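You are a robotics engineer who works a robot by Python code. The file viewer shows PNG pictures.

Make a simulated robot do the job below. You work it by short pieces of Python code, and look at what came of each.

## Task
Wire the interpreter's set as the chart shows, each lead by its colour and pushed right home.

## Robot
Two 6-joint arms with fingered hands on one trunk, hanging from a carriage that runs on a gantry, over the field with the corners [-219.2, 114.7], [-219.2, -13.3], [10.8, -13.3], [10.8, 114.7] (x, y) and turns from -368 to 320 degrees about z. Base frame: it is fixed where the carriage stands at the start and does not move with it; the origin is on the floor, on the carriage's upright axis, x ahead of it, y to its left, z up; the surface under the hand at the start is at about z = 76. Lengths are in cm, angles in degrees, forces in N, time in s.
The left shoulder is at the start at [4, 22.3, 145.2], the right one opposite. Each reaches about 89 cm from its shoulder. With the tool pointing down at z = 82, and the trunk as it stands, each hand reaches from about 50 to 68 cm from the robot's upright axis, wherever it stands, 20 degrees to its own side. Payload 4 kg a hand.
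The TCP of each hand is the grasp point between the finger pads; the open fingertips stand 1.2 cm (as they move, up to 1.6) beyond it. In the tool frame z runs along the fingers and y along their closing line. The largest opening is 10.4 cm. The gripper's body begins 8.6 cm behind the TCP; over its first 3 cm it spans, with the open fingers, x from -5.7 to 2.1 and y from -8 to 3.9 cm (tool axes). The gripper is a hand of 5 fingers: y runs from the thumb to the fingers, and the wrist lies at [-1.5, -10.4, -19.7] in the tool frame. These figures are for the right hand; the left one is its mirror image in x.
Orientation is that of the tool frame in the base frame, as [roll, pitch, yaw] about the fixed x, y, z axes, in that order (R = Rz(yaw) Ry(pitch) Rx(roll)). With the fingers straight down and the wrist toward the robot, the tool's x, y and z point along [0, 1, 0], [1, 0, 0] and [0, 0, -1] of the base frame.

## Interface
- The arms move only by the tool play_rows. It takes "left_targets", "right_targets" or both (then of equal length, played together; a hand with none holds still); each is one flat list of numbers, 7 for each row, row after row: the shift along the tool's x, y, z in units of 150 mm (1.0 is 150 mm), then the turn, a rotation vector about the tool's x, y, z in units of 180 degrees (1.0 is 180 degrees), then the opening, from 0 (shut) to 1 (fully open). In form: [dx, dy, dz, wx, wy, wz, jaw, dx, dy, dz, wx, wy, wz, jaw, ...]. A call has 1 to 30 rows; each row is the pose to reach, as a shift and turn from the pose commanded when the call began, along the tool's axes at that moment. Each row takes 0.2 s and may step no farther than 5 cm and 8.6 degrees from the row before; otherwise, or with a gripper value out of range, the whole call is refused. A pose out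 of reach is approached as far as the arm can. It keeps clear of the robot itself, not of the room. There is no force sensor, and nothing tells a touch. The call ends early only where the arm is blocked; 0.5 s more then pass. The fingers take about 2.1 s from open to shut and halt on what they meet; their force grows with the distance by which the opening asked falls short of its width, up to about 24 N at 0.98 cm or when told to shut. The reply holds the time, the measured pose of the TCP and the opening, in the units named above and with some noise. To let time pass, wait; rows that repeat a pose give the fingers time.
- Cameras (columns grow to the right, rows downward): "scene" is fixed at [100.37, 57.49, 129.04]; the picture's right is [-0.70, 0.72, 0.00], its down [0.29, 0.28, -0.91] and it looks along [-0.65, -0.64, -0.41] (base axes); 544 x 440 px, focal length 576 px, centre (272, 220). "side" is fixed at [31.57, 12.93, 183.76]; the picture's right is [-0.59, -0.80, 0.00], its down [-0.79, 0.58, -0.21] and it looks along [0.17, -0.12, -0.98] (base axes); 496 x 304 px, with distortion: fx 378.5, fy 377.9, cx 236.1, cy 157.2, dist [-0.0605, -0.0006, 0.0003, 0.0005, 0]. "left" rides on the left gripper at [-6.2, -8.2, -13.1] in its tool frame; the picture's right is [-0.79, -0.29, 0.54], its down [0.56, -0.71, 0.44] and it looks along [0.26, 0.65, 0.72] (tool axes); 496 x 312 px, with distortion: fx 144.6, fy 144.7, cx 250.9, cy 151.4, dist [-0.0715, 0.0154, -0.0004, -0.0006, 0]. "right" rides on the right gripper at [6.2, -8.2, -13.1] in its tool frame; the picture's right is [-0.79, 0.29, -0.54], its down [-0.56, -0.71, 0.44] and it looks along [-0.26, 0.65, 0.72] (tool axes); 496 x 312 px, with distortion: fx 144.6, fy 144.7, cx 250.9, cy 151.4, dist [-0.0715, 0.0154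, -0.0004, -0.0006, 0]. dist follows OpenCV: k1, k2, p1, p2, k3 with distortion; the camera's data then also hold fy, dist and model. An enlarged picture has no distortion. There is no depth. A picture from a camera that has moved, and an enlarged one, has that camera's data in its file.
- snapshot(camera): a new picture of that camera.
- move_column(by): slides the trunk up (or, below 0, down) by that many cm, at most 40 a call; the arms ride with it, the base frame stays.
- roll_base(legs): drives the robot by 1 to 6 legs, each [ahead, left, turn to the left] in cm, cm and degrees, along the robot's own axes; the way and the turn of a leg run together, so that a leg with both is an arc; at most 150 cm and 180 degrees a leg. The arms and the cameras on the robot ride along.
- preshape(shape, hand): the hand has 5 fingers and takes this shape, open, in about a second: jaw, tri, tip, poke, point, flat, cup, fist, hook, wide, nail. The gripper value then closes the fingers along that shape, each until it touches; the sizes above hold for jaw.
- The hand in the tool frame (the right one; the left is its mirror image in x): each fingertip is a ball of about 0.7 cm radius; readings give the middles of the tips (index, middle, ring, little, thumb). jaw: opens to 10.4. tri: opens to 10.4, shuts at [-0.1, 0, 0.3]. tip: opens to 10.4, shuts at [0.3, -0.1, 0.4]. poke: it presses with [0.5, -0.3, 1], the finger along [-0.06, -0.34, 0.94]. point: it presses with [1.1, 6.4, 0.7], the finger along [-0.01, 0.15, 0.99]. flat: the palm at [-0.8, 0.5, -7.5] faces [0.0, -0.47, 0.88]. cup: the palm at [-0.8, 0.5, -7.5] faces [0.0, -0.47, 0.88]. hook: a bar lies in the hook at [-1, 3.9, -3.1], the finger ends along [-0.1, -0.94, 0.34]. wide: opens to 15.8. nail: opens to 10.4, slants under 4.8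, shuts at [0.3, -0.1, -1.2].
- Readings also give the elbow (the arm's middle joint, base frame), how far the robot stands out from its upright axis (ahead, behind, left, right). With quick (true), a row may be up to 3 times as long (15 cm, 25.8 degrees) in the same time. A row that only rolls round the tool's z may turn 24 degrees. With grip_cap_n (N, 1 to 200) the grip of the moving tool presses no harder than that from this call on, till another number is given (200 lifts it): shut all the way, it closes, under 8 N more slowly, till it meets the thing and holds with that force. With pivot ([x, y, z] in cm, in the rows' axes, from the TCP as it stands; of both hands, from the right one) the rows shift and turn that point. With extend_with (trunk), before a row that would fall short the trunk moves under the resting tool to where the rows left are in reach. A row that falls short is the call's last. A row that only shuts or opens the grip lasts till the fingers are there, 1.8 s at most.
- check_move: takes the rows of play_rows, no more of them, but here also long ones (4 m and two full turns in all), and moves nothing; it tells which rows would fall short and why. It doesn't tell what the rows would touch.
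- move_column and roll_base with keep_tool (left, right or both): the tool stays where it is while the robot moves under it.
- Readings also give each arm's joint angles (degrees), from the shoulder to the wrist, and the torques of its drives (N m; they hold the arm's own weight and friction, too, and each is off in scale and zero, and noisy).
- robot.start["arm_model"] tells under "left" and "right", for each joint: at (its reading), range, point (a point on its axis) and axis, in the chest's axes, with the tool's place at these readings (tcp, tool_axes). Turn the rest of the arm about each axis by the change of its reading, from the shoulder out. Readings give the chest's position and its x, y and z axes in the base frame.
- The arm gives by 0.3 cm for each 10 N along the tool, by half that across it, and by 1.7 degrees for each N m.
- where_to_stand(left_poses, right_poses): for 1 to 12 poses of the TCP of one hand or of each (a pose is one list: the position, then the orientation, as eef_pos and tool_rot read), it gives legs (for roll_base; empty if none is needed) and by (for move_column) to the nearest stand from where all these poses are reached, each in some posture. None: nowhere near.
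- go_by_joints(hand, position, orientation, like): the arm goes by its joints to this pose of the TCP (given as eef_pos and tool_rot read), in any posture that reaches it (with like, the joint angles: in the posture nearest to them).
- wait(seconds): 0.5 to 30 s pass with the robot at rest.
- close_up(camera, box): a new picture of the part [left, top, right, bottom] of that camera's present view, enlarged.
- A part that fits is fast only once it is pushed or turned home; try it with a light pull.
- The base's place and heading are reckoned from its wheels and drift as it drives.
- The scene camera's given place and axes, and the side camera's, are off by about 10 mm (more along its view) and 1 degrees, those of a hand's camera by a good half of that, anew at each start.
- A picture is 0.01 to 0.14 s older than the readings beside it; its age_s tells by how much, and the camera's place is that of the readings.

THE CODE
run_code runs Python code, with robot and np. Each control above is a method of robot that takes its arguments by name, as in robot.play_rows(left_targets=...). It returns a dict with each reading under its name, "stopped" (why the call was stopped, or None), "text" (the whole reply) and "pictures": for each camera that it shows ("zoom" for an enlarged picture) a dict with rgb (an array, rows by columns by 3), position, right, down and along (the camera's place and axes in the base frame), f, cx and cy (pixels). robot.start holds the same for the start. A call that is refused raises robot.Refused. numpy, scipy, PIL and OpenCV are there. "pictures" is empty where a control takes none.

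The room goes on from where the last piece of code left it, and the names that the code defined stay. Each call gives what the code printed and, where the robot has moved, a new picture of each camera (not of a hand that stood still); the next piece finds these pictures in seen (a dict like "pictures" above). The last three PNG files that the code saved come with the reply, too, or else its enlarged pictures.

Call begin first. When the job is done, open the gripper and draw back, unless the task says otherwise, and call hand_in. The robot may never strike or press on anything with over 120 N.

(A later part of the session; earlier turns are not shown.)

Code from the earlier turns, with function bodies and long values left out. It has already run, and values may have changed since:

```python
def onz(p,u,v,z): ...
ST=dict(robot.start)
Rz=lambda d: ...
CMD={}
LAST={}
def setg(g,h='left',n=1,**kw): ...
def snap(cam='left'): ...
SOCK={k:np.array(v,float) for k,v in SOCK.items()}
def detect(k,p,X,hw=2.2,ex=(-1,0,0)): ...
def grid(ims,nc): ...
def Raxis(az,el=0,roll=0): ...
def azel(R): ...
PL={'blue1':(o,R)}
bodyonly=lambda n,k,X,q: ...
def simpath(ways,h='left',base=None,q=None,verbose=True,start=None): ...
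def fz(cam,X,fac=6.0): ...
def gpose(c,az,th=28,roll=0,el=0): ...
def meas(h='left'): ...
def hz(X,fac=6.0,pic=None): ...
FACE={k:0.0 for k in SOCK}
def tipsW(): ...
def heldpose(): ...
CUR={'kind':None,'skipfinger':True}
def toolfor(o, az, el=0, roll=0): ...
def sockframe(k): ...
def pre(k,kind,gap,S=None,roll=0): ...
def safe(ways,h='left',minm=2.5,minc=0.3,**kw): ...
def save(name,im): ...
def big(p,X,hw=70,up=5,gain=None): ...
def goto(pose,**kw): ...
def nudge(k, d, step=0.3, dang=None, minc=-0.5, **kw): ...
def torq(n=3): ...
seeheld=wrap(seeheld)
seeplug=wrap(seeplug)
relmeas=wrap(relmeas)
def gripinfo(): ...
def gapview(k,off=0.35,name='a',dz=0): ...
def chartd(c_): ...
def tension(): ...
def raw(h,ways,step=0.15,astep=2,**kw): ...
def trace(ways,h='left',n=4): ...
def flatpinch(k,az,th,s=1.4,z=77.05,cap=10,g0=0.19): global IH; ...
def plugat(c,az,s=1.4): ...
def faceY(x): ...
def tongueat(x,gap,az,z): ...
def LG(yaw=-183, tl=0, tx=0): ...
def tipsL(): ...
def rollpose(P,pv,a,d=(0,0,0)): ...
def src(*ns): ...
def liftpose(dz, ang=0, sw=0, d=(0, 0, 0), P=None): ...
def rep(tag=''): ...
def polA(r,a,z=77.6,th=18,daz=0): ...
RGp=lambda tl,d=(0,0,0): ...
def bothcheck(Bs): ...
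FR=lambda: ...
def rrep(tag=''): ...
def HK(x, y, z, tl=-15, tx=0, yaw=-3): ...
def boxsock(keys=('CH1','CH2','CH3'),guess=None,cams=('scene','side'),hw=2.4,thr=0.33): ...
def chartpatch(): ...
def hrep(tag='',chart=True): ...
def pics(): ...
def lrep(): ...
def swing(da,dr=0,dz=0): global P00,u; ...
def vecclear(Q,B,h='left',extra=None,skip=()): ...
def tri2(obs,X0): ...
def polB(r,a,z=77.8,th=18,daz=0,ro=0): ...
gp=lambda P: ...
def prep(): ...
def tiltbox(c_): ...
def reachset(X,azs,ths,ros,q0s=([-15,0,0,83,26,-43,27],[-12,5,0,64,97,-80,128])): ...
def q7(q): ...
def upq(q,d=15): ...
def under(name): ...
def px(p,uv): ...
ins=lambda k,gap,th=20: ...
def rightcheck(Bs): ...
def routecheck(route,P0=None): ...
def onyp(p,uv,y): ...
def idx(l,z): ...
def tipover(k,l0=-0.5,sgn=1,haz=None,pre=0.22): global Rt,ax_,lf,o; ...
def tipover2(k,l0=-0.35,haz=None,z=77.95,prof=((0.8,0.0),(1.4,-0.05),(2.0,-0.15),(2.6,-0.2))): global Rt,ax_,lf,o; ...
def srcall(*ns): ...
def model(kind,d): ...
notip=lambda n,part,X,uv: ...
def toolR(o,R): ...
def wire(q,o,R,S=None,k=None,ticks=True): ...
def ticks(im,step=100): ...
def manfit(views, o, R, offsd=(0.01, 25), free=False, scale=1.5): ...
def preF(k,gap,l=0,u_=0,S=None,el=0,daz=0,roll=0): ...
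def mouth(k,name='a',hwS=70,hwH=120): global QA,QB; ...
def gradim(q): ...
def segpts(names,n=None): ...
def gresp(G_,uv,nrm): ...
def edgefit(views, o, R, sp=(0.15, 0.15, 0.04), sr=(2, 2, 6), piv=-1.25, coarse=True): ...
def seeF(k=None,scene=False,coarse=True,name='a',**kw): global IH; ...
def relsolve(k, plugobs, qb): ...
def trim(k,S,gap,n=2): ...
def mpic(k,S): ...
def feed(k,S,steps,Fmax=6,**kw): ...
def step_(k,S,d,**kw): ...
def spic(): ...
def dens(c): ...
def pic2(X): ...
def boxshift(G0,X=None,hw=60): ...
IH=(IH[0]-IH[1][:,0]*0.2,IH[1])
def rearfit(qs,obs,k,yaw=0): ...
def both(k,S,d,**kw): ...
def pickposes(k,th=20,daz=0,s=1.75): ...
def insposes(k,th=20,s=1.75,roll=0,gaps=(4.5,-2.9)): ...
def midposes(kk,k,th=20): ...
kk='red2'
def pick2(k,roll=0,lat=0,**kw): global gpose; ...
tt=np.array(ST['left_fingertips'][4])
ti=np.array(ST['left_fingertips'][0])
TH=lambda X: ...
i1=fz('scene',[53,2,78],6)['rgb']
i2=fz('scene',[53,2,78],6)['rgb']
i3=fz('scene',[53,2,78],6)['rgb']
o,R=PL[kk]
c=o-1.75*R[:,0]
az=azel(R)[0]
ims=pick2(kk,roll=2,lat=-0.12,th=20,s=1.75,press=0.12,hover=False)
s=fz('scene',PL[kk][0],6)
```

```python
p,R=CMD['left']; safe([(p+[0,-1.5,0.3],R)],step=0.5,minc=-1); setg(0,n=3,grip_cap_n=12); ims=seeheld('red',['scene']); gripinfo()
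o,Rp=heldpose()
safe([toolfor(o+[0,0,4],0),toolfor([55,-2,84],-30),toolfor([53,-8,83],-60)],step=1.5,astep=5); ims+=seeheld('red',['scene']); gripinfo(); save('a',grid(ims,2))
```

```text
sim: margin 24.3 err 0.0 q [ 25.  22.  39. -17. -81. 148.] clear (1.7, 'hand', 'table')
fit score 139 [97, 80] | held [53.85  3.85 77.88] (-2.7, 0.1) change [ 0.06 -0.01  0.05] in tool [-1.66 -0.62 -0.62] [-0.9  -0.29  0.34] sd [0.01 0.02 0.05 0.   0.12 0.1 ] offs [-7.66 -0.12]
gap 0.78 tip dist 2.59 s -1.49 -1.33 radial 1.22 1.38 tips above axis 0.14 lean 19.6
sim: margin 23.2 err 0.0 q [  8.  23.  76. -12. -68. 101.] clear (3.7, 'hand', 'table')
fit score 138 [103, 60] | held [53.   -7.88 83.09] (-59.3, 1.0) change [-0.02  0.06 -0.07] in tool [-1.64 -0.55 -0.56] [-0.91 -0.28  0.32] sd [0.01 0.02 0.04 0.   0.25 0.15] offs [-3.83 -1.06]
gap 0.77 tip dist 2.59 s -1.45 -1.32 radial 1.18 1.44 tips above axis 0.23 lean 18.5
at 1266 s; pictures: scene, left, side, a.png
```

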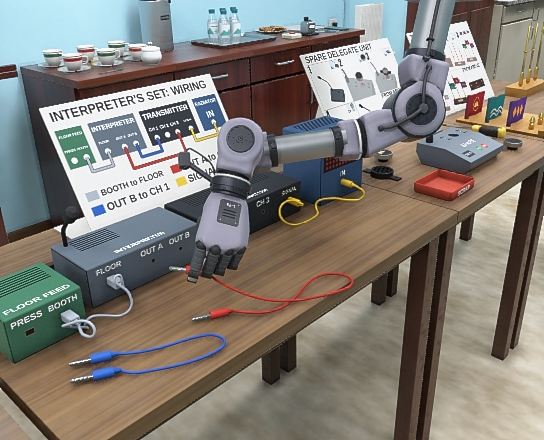

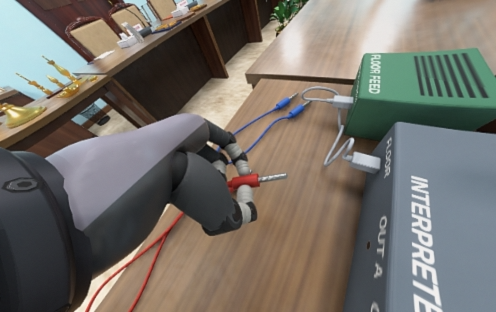

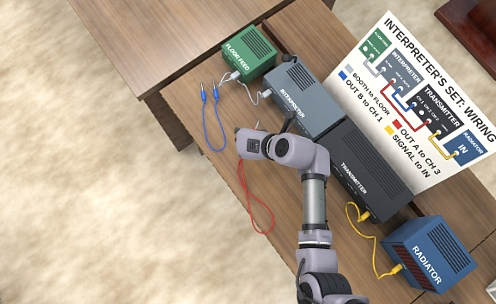

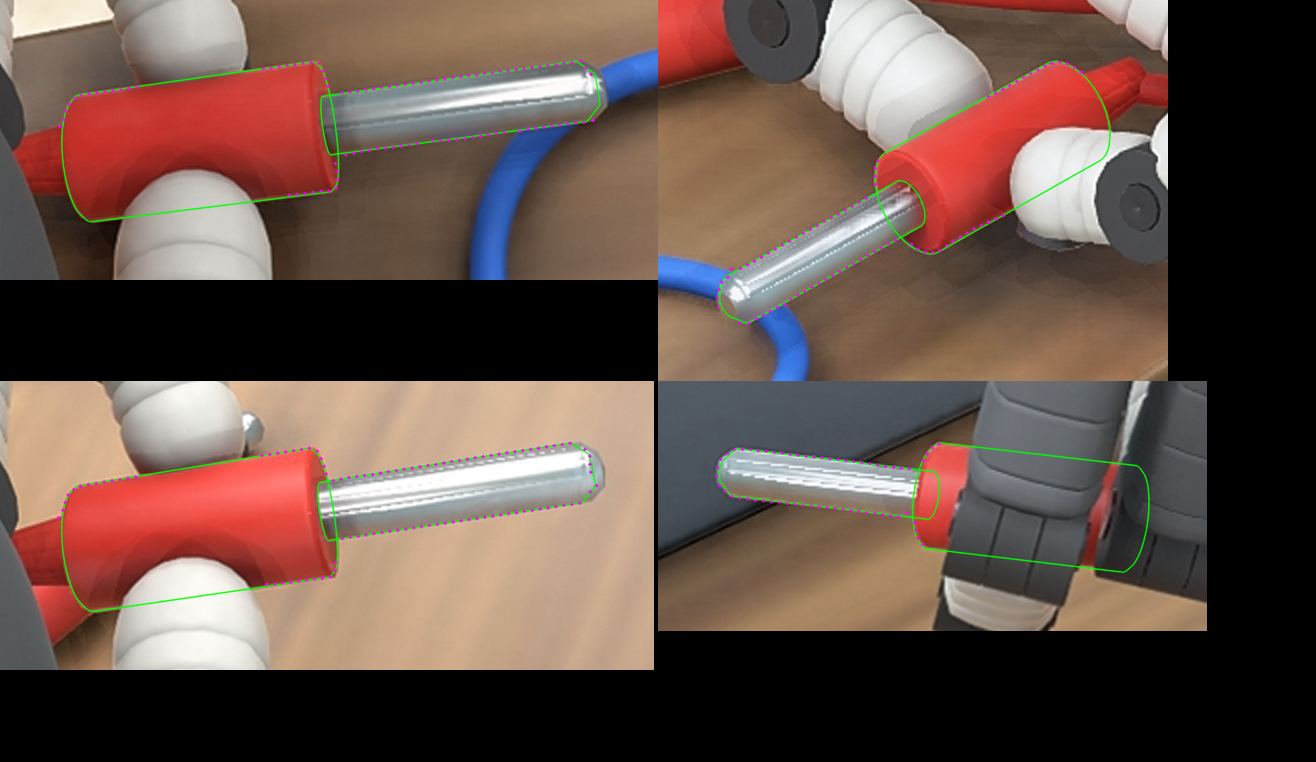

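```python
k='OUTA'; F=sockframe(k)
def angled(k,gap,az,S=None,roll=0):
    S=SOCK[k] if S is None else S; tip=S-sockframe(k)[:,0]*gap; return toolfor(tip-2.9*Raxis(az)[:,0],az,0,roll)
goto(angled(k,4.0,-70),step=1.5)
ims=relmeas('red',k); save('a',grid(ims,2))
```

```text
sim: margin 28.4 err 0.0 q [  8.  18.  73. -14. -61.  92.] clear (4.2, 'hand', 'table')
sim: margin 28.4 err 0.0 q [  8.  18.  73. -14. -61.  92.] clear (4.2, 'hand', 'table')
fit score 79 [94, 16] | det 0 0.78; det 1 0.93; res [array([ 0.4, -0.4]), array([1.1, 0.4])]
socket [ 51.88 -19.15  80.04] vs map [ 0.01 -0.06 -0.15] | tip (depth,left,up) [-4.08  0.07 -0.15] angles [20.42 -1.37] | slip [-0.01  0.02 -0.07] offs [ 0.58 -3.56]
at 1268 s; pictures: scene, left, side, a.png
```

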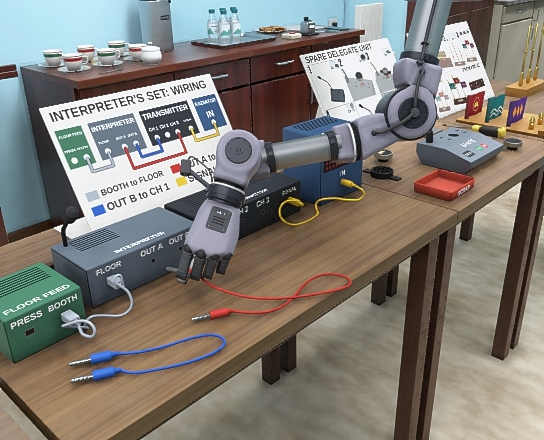

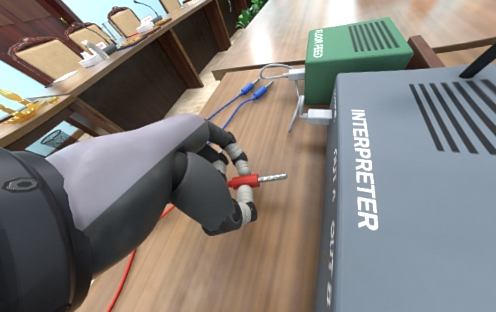

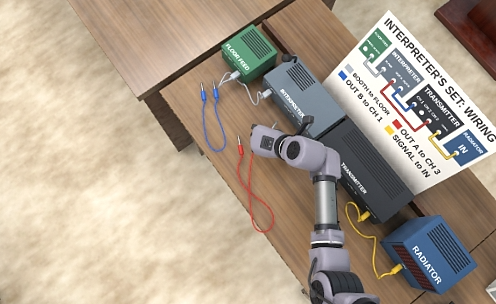

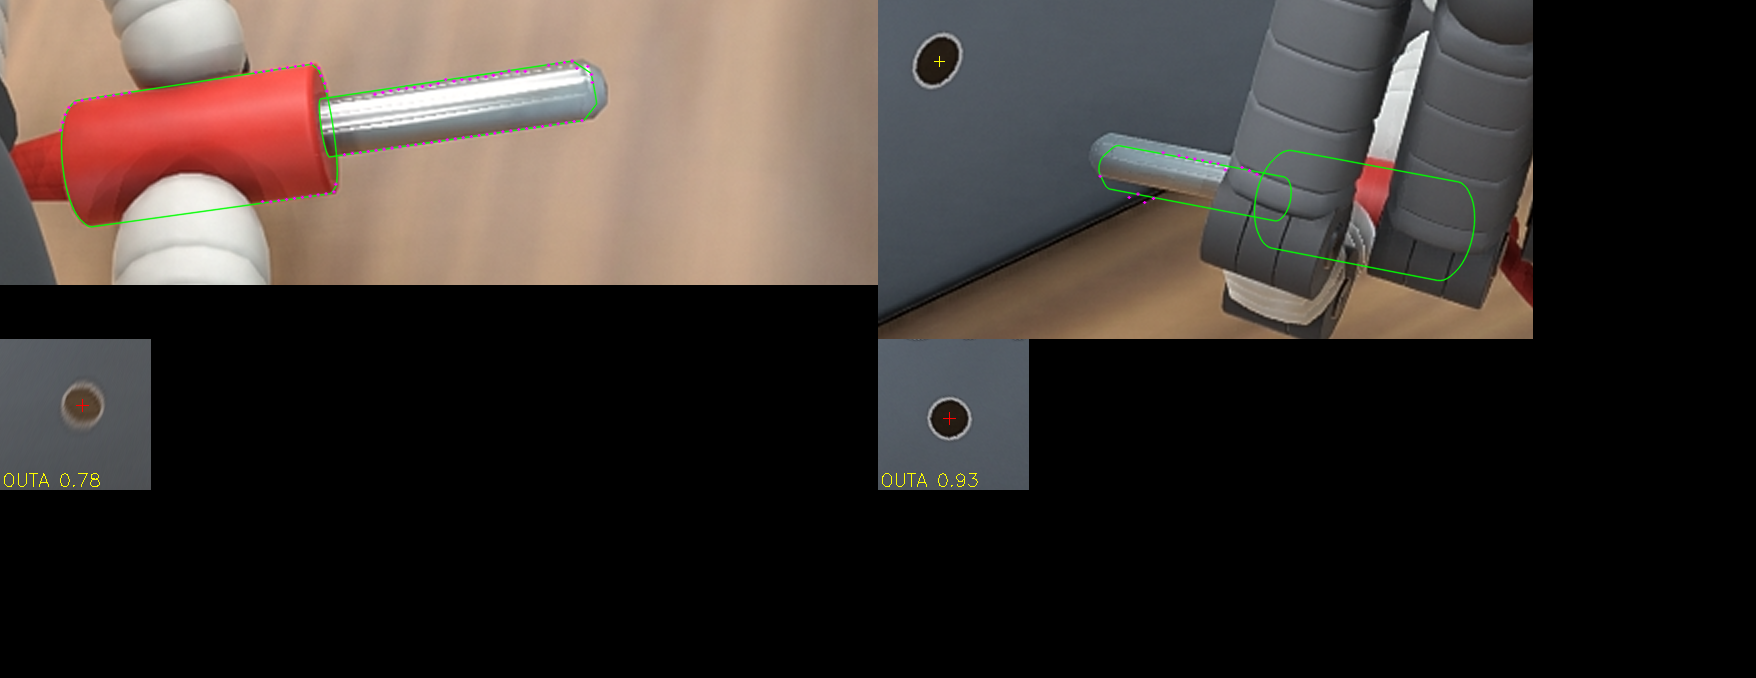

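```python
goto(angled(k,6.0,-58),step=1.5)
ims=relmeas('red',k); save('a',grid(ims,2))
```

```text
sim: margin 27.4 err 0.0 q [  7.  17.  74. -19. -67. 104.] clear (4.1, 'hand', 'table')
sim: margin 27.5 err 0.0 q [  7.  17.  74. -18. -67. 104.] clear (4.1, 'hand', 'table')
fit score 126 [99, 54] | det 0 0.88; det 1 0.94; res [array([-0.9,  0.6]), array([-2. , -0.8])]
socket [ 51.9  -19.19  80.12] vs map [ 0.02 -0.09 -0.07] | tip (depth,left,up) [-5.99 -0.06  0.15] angles [31.91  0.36] | slip [ 0.01 -0.02  0.04] offs [-0.94 -2.12]
at 1269 s; pictures: scene, left, side, a.png
```

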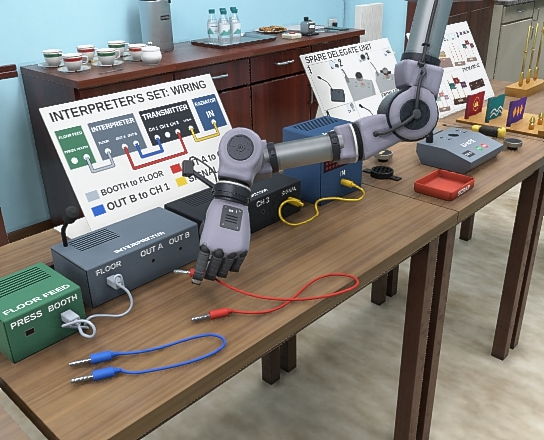

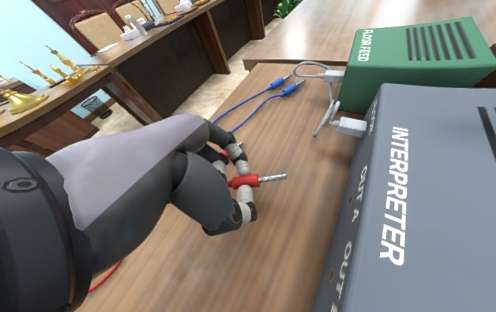

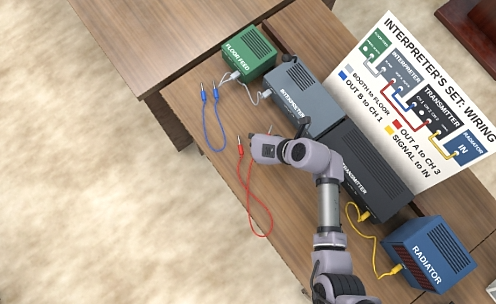

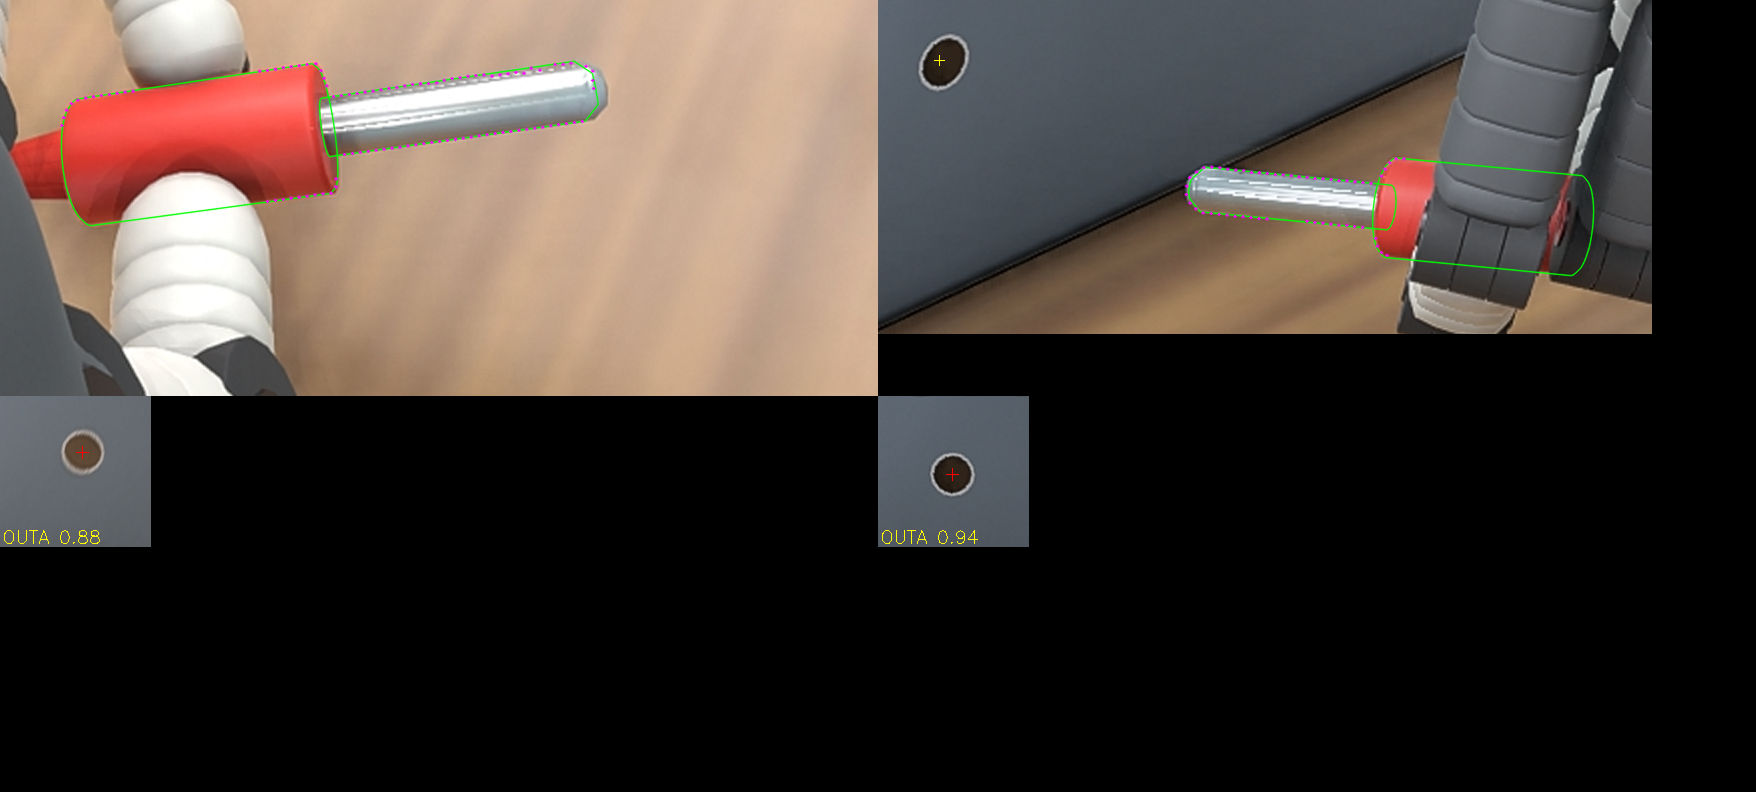

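```python
S1=LAST['S'].copy()
for r_ in (0,-11,8): print(r_); simpath([pre(k,'red',4.5,S1,roll=r_),pre(k,'red',-2.9,S1,roll=r_)])
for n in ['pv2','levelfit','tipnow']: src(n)
```

```text
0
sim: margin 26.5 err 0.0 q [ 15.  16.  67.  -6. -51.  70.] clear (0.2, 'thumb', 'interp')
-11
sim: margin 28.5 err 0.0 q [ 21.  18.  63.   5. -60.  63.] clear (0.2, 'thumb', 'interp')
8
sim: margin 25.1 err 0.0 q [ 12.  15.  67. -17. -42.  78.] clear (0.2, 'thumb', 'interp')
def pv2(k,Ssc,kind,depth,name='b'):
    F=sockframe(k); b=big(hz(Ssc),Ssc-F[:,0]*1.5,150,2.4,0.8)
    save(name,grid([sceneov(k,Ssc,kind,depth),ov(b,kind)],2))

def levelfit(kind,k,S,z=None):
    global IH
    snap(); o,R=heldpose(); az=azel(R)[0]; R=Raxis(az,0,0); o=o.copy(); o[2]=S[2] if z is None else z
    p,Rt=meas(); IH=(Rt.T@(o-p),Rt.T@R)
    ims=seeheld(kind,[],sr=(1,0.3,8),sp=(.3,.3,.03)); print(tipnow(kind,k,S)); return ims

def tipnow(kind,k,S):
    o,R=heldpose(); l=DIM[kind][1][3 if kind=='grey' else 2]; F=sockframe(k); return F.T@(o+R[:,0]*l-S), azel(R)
at 1269 s; pictures: none, as the robot has not moved
```

```python
def latcheck(kind,k,S,name='a'):
    ims=seeheld(kind,[],sr=(2,1,5),sp=(.2,.2,.05)); o,Rp=heldpose(); F=sockframe(k); tip=o+2.9*Rp[:,0]
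    ps=hz(SOCK[k],6); s,uv,im,_=detect(k,ps,SOCK[k],1.5,Rz(FACE[k])@[-1,0,0]); X=onz(ps,*uv,tip[2]); P=ps['position']
    print('tip vs S',np.round(F.T@(tip-S),2),'azel',azel(Rp),'| det %.2f'%s,'socket at tip height vs tip',np.round(F.T@(X-tip),2),'ray slope',np.round((F.T@(P-X))/(P-X)[2],2))
    save(name,grid(ims+[im],2)); return F.T@(X-tip)
safe([pre(k,'red',4.5,S1,roll=-6)],step=1,astep=5); d=latcheck('red',k,S1)
```

```text
sim: margin 28.9 err 0.0 q [  9.  26.  72.  10. -55.  66.] clear (3.9, 'hand', 'table')
fit score 87 [93] | held [ 51.87 -11.8   80.08] (-89.1, 0.3) change [-0.01  0.   -0.03] in tool [-1.61 -0.55 -0.5 ] [-0.91 -0.27  0.33] sd [0.01 0.02 0.03 0.   0.85 0.45] offs []
tip vs S [-4.49  0.01 -0.02] azel (-89.1, 0.3) | det 0.90 socket at tip height vs tip [4.42 0.05 0.  ] ray slope [-0.34 -0.34  1.  ]
at 1271 s; pictures: scene, left, side, a.png
```

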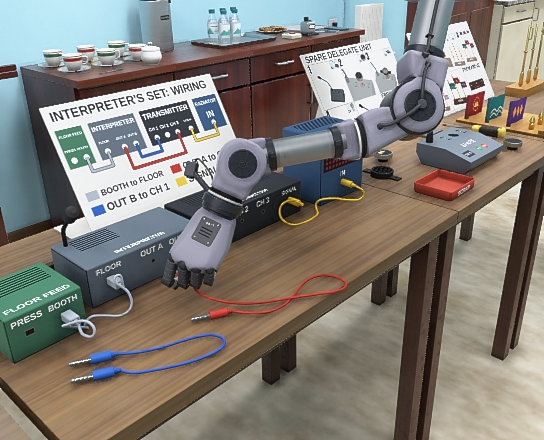

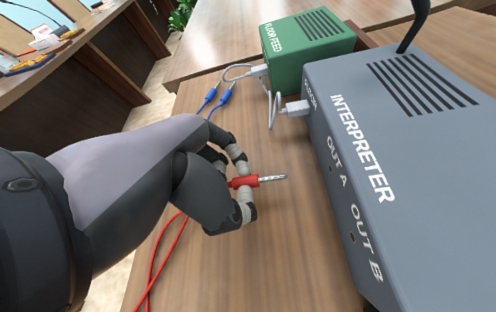

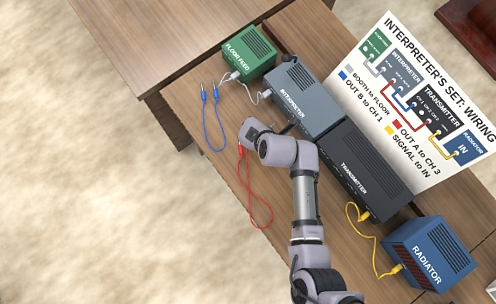

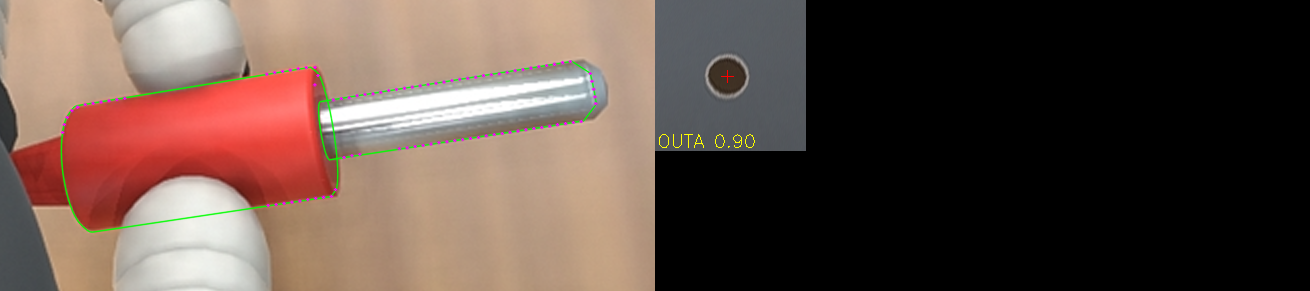

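```python
nudge(k,[2.9,0.05,0.02],step=0.6,dang=[0,0,-0.7]); d=latcheck('red',k,S1)
s=fz('scene',SOCK[k],6); save('b',big(s,SOCK[k]-F[:,0]*1,120,4,0.7)['rgb'])
```

```text
sim: margin 32.8 err 0.0 q [ 13.  23.  70.   7. -56.  65.] clear (3.9, 'hand', 'table')
fit score 73 [93] | held [ 51.89 -14.66  80.09] (-90.3, 0.8) change [-0.09  0.02 -0.04] in tool [-1.52 -0.5  -0.5 ] [-0.91 -0.27  0.32] sd [0.01 0.02 0.04 0.   0.89 0.46] offs []
tip vs S [-1.63 -0.03  0.01] azel (-90.3, 0.8) | det 0.67 socket at tip height vs tip [ 1.51 -0.04  0.  ] ray slope [-0.14 -0.33  1.  ]
at 1273 s; pictures: scene, left, side, a.png, b.png
```

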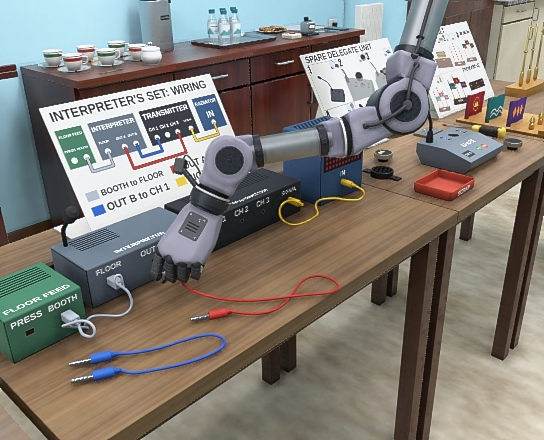

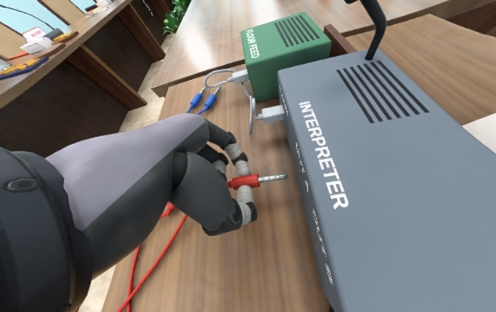

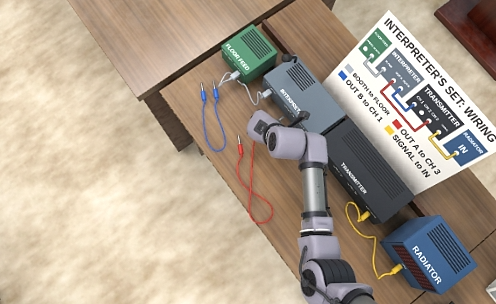

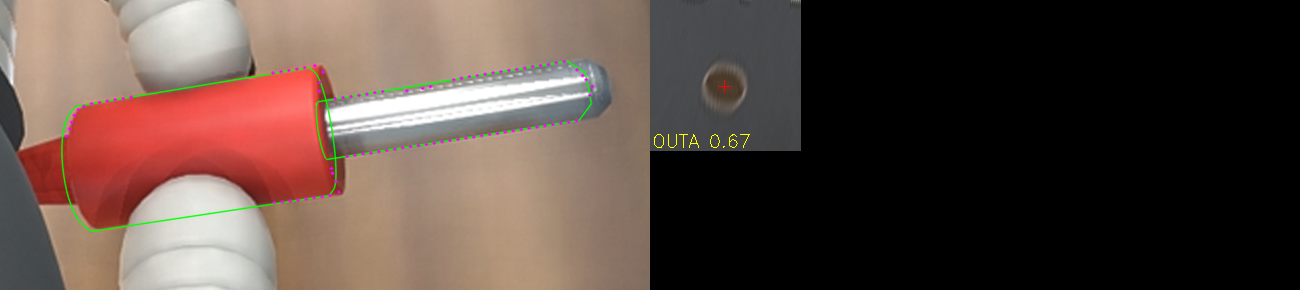

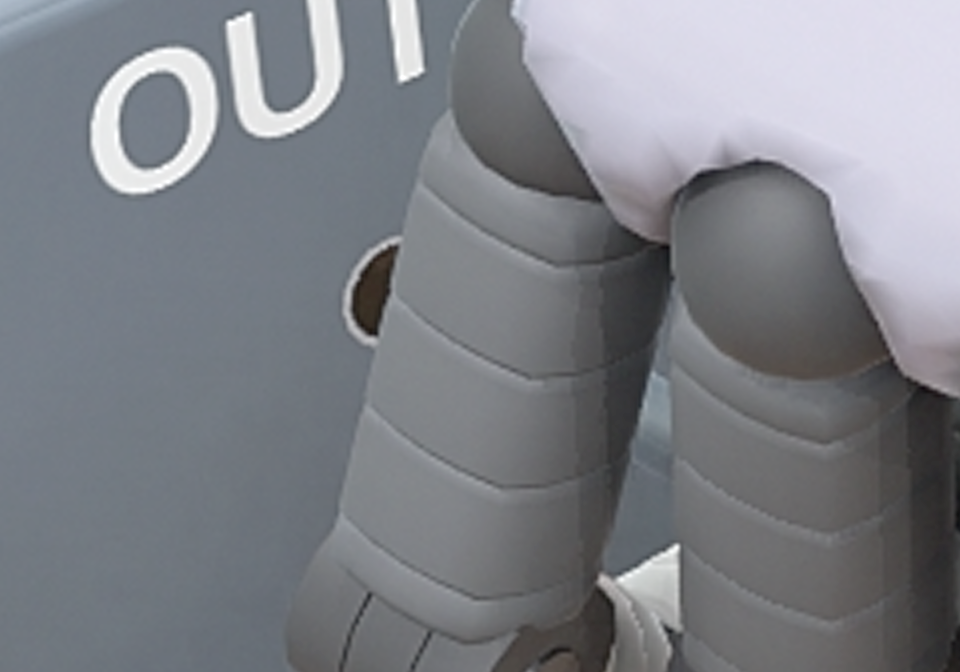

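```python
IH=(IH[0]+IH[1][:,0]*0.1,IH[1]); CUR['kind']='red'
def mpic(k,S): 
    X=S-sockframe(k)[:,0]*(0.8 if CUR['kind']=='grey' else 2.2); ims.append(big(hz(X,5),X,200,1.2,0.9)['rgb'])
nudge(k,[0.9,-0.02,0],step=0.3); T0=torq(1); ims=[]
feed(k,S1,[.3,.25,.25,.25,.25,.25],Fmax=6); save('a',grid(ims,3))
```

```text
sim: margin 31.8 err 0.01 q [ 14.  22.  69.   6. -56.  65.] clear (3.8, 'thumb', 'interp')
tip [-0.47 -0.11 -0.02] lag [-0.06 -0.15 -0.  ] F [-0.  -0.2 -0.6] [-0.67, 0.73, -1.09] [-0.15, -1.55, -1.35]
tip [-0.13 -0.08 -0.07] lag [ 0.03 -0.11 -0.05] F [-0.2 -3.3  2.3] [-0.67, 0.73, -1.09] [-0.15, -1.55, -1.35]
tip [0.09 0.01 0.05] lag [-0.01 -0.02  0.07] F [ 0.4 -0.9  1. ] [-0.67, 0.73, -1.09] [-0.15, -1.55, -1.35]
tip [0.39 0.11 0.01] lag [0.05 0.07 0.03] F [ 1.5  1.3 -1.5] [-0.67, 0.73, -1.09] [-0.15, -1.55, -1.35]
tip [ 0.59 -0.03 -0.04] lag [-0.   -0.06 -0.02] F [ 1.1  1.6 -0.2] [-0.67, 0.73, -1.09] [-0.15, -1.55, -1.35]
tip [ 0.9  -0.09 -0.  ] lag [ 0.06 -0.12  0.01] F [ 4.9  3.  -3.5] [-0.67, 0.73, -1.09] [-0.15, -1.55, -1.35]
at 1280 s; pictures: scene, left, side, a.png
```

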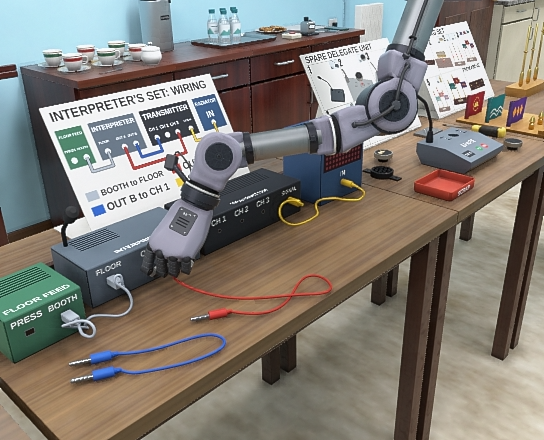

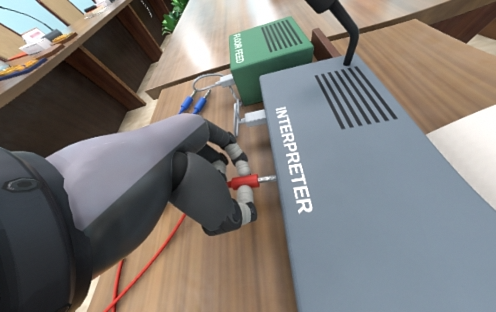

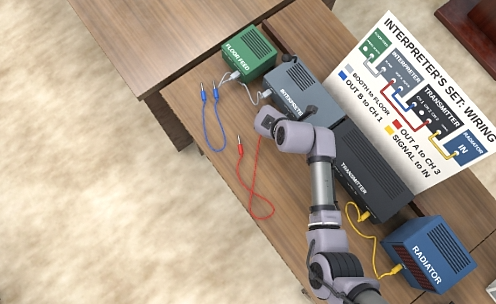

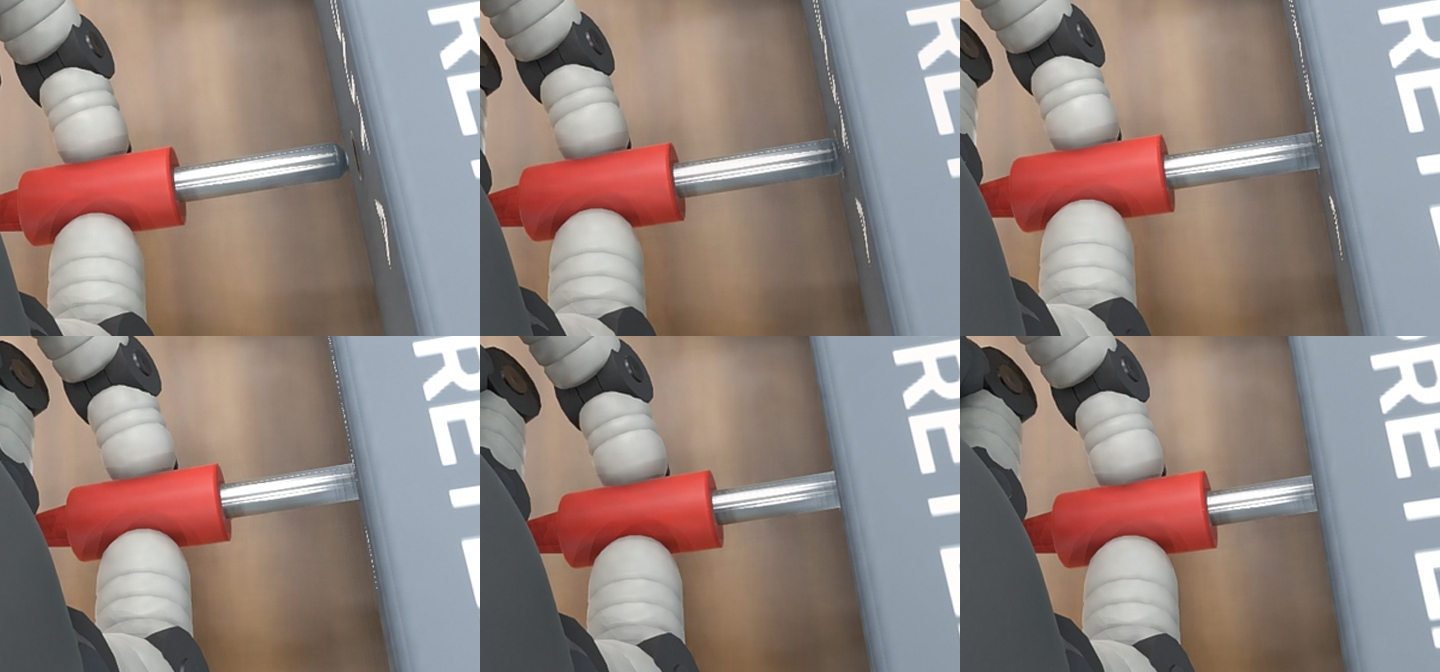

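```python
ims=[]
feed(k,S1,[.3,.3,.3],Fmax=8); feed(k,S1,[.25,.25,.2],Fmax=10,grip_cap_n=20); save('a',grid(ims,3))
```

```text
tip [0.96 0.14 0.02] lag [-0.19  0.11  0.04] F [ 6.1 -0.3 -0.4] [-0.69, 0.74, -1.17] [0.07, -1.42, -1.32]
tip [ 1.48 -0.02  0.04] lag [ 0.03 -0.06  0.06] F [ 7.4  2.1 -2.6] [-0.69, 0.74, -1.17] [0.07, -1.42, -1.32]
tip [1.59 0.13 0.01] lag [-0.15  0.09  0.02] F [ 7.2  0.2 -1.4] [-0.69, 0.74, -1.17] [0.07, -1.42, -1.32]
tip [ 1.72  0.05 -0.01] lag [-0.28  0.    0.01] F [ 9.  -0.4 -1.7] [-0.69, 0.74, -1.17] [0.0, -1.28, -1.39]
tip [ 2.04  0.02 -0.01] lag [-0.21 -0.02  0.01] F [12.1  0.5 -2.6] [-0.69, 0.74, -1.17] [0.0, -1.28, -1.39]
at 1284 s; pictures: scene, left, side, a.png
```

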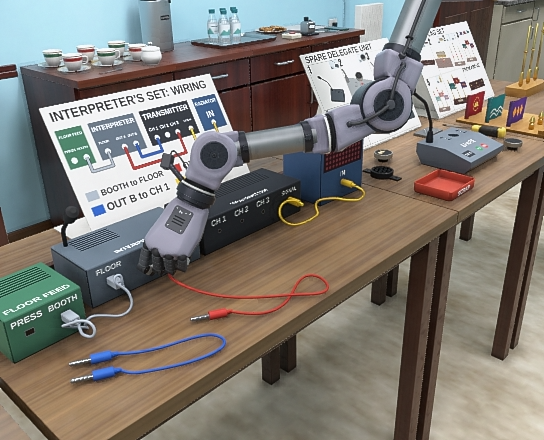

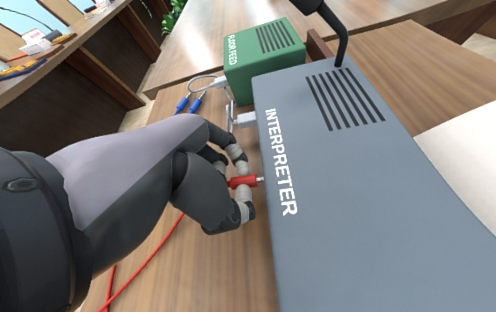

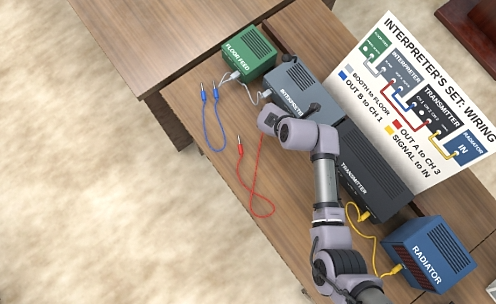

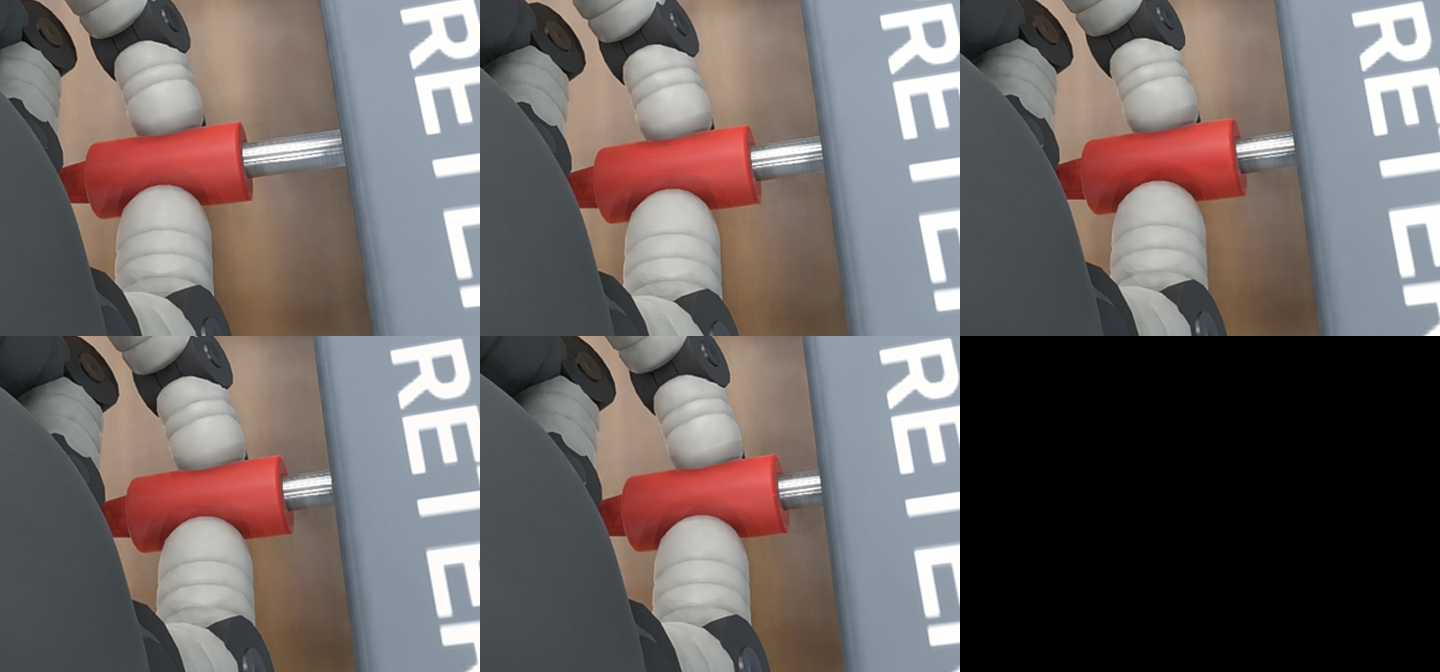

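```python
ims=[]
feed(k,S1,[.2,.2,.2,.2,.2,.2],Fmax=20,grip_cap_n=30); save('a',grid(ims,3))
```

```text
tip [ 2.03  0.08 -0.07] lag [-0.42  0.04 -0.03] F [15.   0.7 -2.4] [-0.69, 0.74, -1.17] [0.1, -1.34, -1.35]
tip [2.3  0.05 0.02] lag [-0.34  0.02  0.05] F [13.2  1.9 -2.1] [-0.69, 0.74, -1.17] [0.1, -1.34, -1.35]
tip [ 2.5   0.04 -0.01] lag [-0.35 -0.    0.02] F [14.   1.8 -3.1] [-0.69, 0.74, -1.17] [0.1, -1.34, -1.35]
tip [ 2.74  0.05 -0.01] lag [-0.3   0.01  0.01] F [13.8  2.8 -3.4] [-0.69, 0.74, -1.17] [0.1, -1.34, -1.35]
tip [ 3.01 -0.12 -0.04] lag [-0.24 -0.16 -0.02] F [11.6 -0.5 -0.7] [-0.69, 0.74, -1.17] [0.01, -1.28, -1.33]
tip [ 3.03 -0.12 -0.09] lag [-0.42 -0.16 -0.06] F [15.2  2.1 -2.8] [-0.69, 0.74, -1.17] [0.01, -1.28, -1.33]
at 1289 s; pictures: scene, left, side, a.png
```

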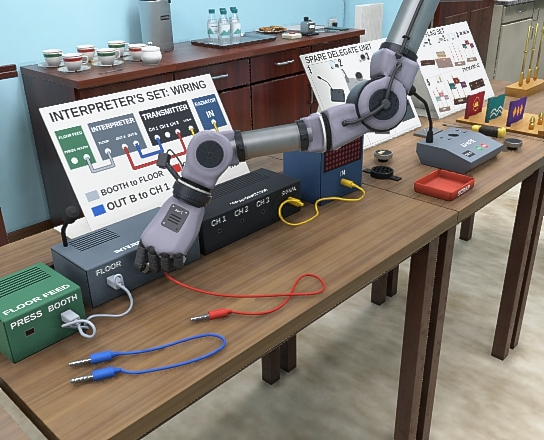

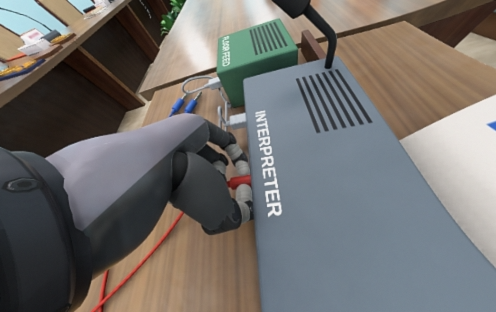

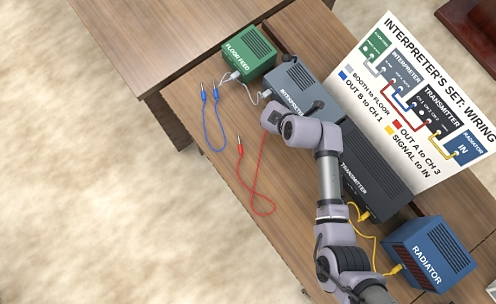

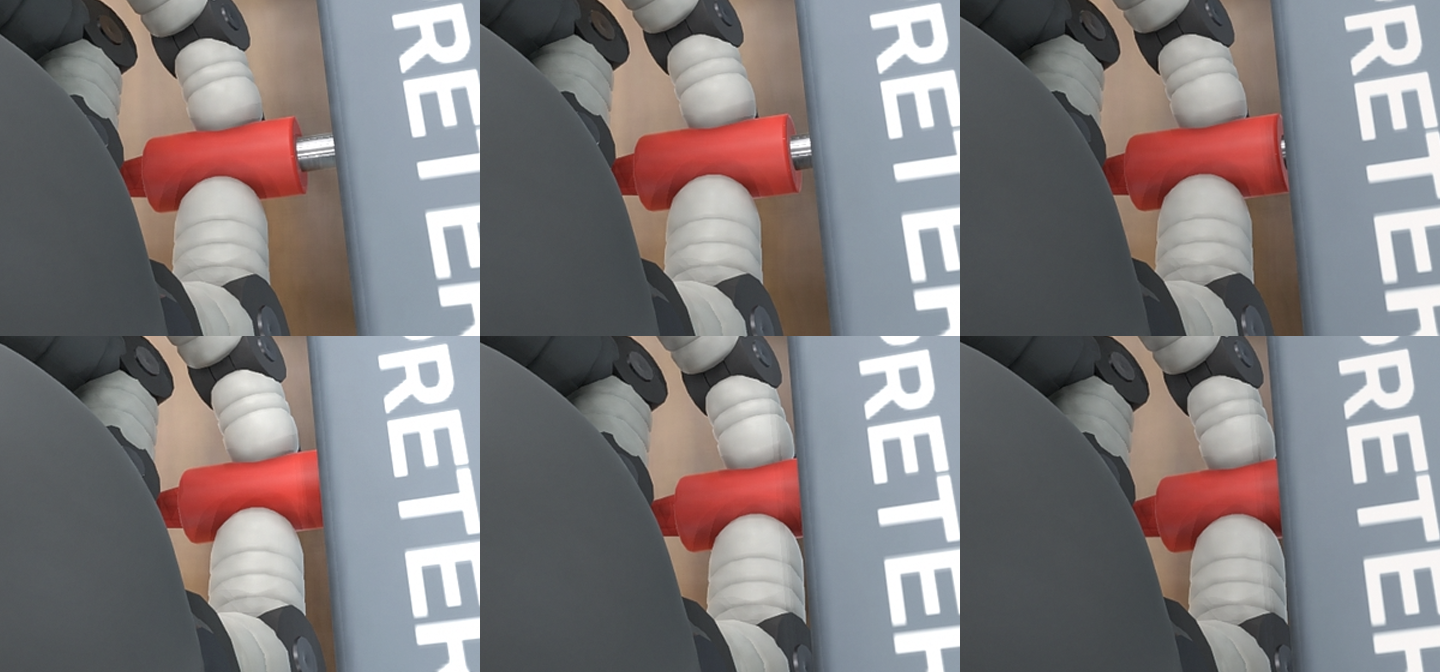

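```python
ims=[]
step_(k,S1,[0.15,0,0]); step_(k,S1,[-0.5,0,0]); step_(k,S1,[-0.2,0,0]); step_(k,S1,[0.15,0,0]); save('b',grid(ims,4))
setg(0.25,n=2,grip_cap_n=200)
nudge(k,[-0.8,0,2.4],step=0.6); nudge(k,[-2.0,0,1.2],step=0.8); gapview(k)
```

```text
[0.15, 0, 0] tip [ 3.05 -0.01 -0.03] lag [-0.55 -0.05  0.02] F [18.8  3.3 -4.4] [-0.69, 0.74, -1.17] [0.01, -1.28, -1.33]
[-0.5, 0, 0] tip [ 2.91 -0.03 -0.12] lag [-0.18 -0.07 -0.1 ] F [ 7.5 -3.2  3.3] [-0.69, 0.74, -1.17] [0.01, -1.28, -1.33]
[-0.2, 0, 0] tip [ 2.87 -0.04 -0.11] lag [-0.02 -0.07 -0.09] F [ 4.5 -4.5  4.2] [-0.69, 0.74, -1.17] [-0.17, -1.2, -1.31]
[0.15, 0, 0] tip [ 2.87 -0.04 -0.12] lag [-0.17 -0.08 -0.09] F [ 8.  -2.7  2.6] [-0.69, 0.74, -1.17] [-0.17, -1.2, -1.31]
sim: margin 29.5 err 0.0 q [ 17.  19.  71.   3. -61.  65.] clear (1.6, 'thumb', 'interp')
sim: margin 32.5 err 0.0 q [ 14.  22.  76.   6. -63.  65.] clear (3.9, 'thumb', 'interp')
sim: margin 32.6 err 0.0 q [ 14.  23.  76.   6. -63.  65.] clear (4.0, 'thumb', 'interp')
cam off face 0.37383715058328204 dist 18.809668437550418
at 1297 s; pictures: scene, left, side, b.png, a.png
```

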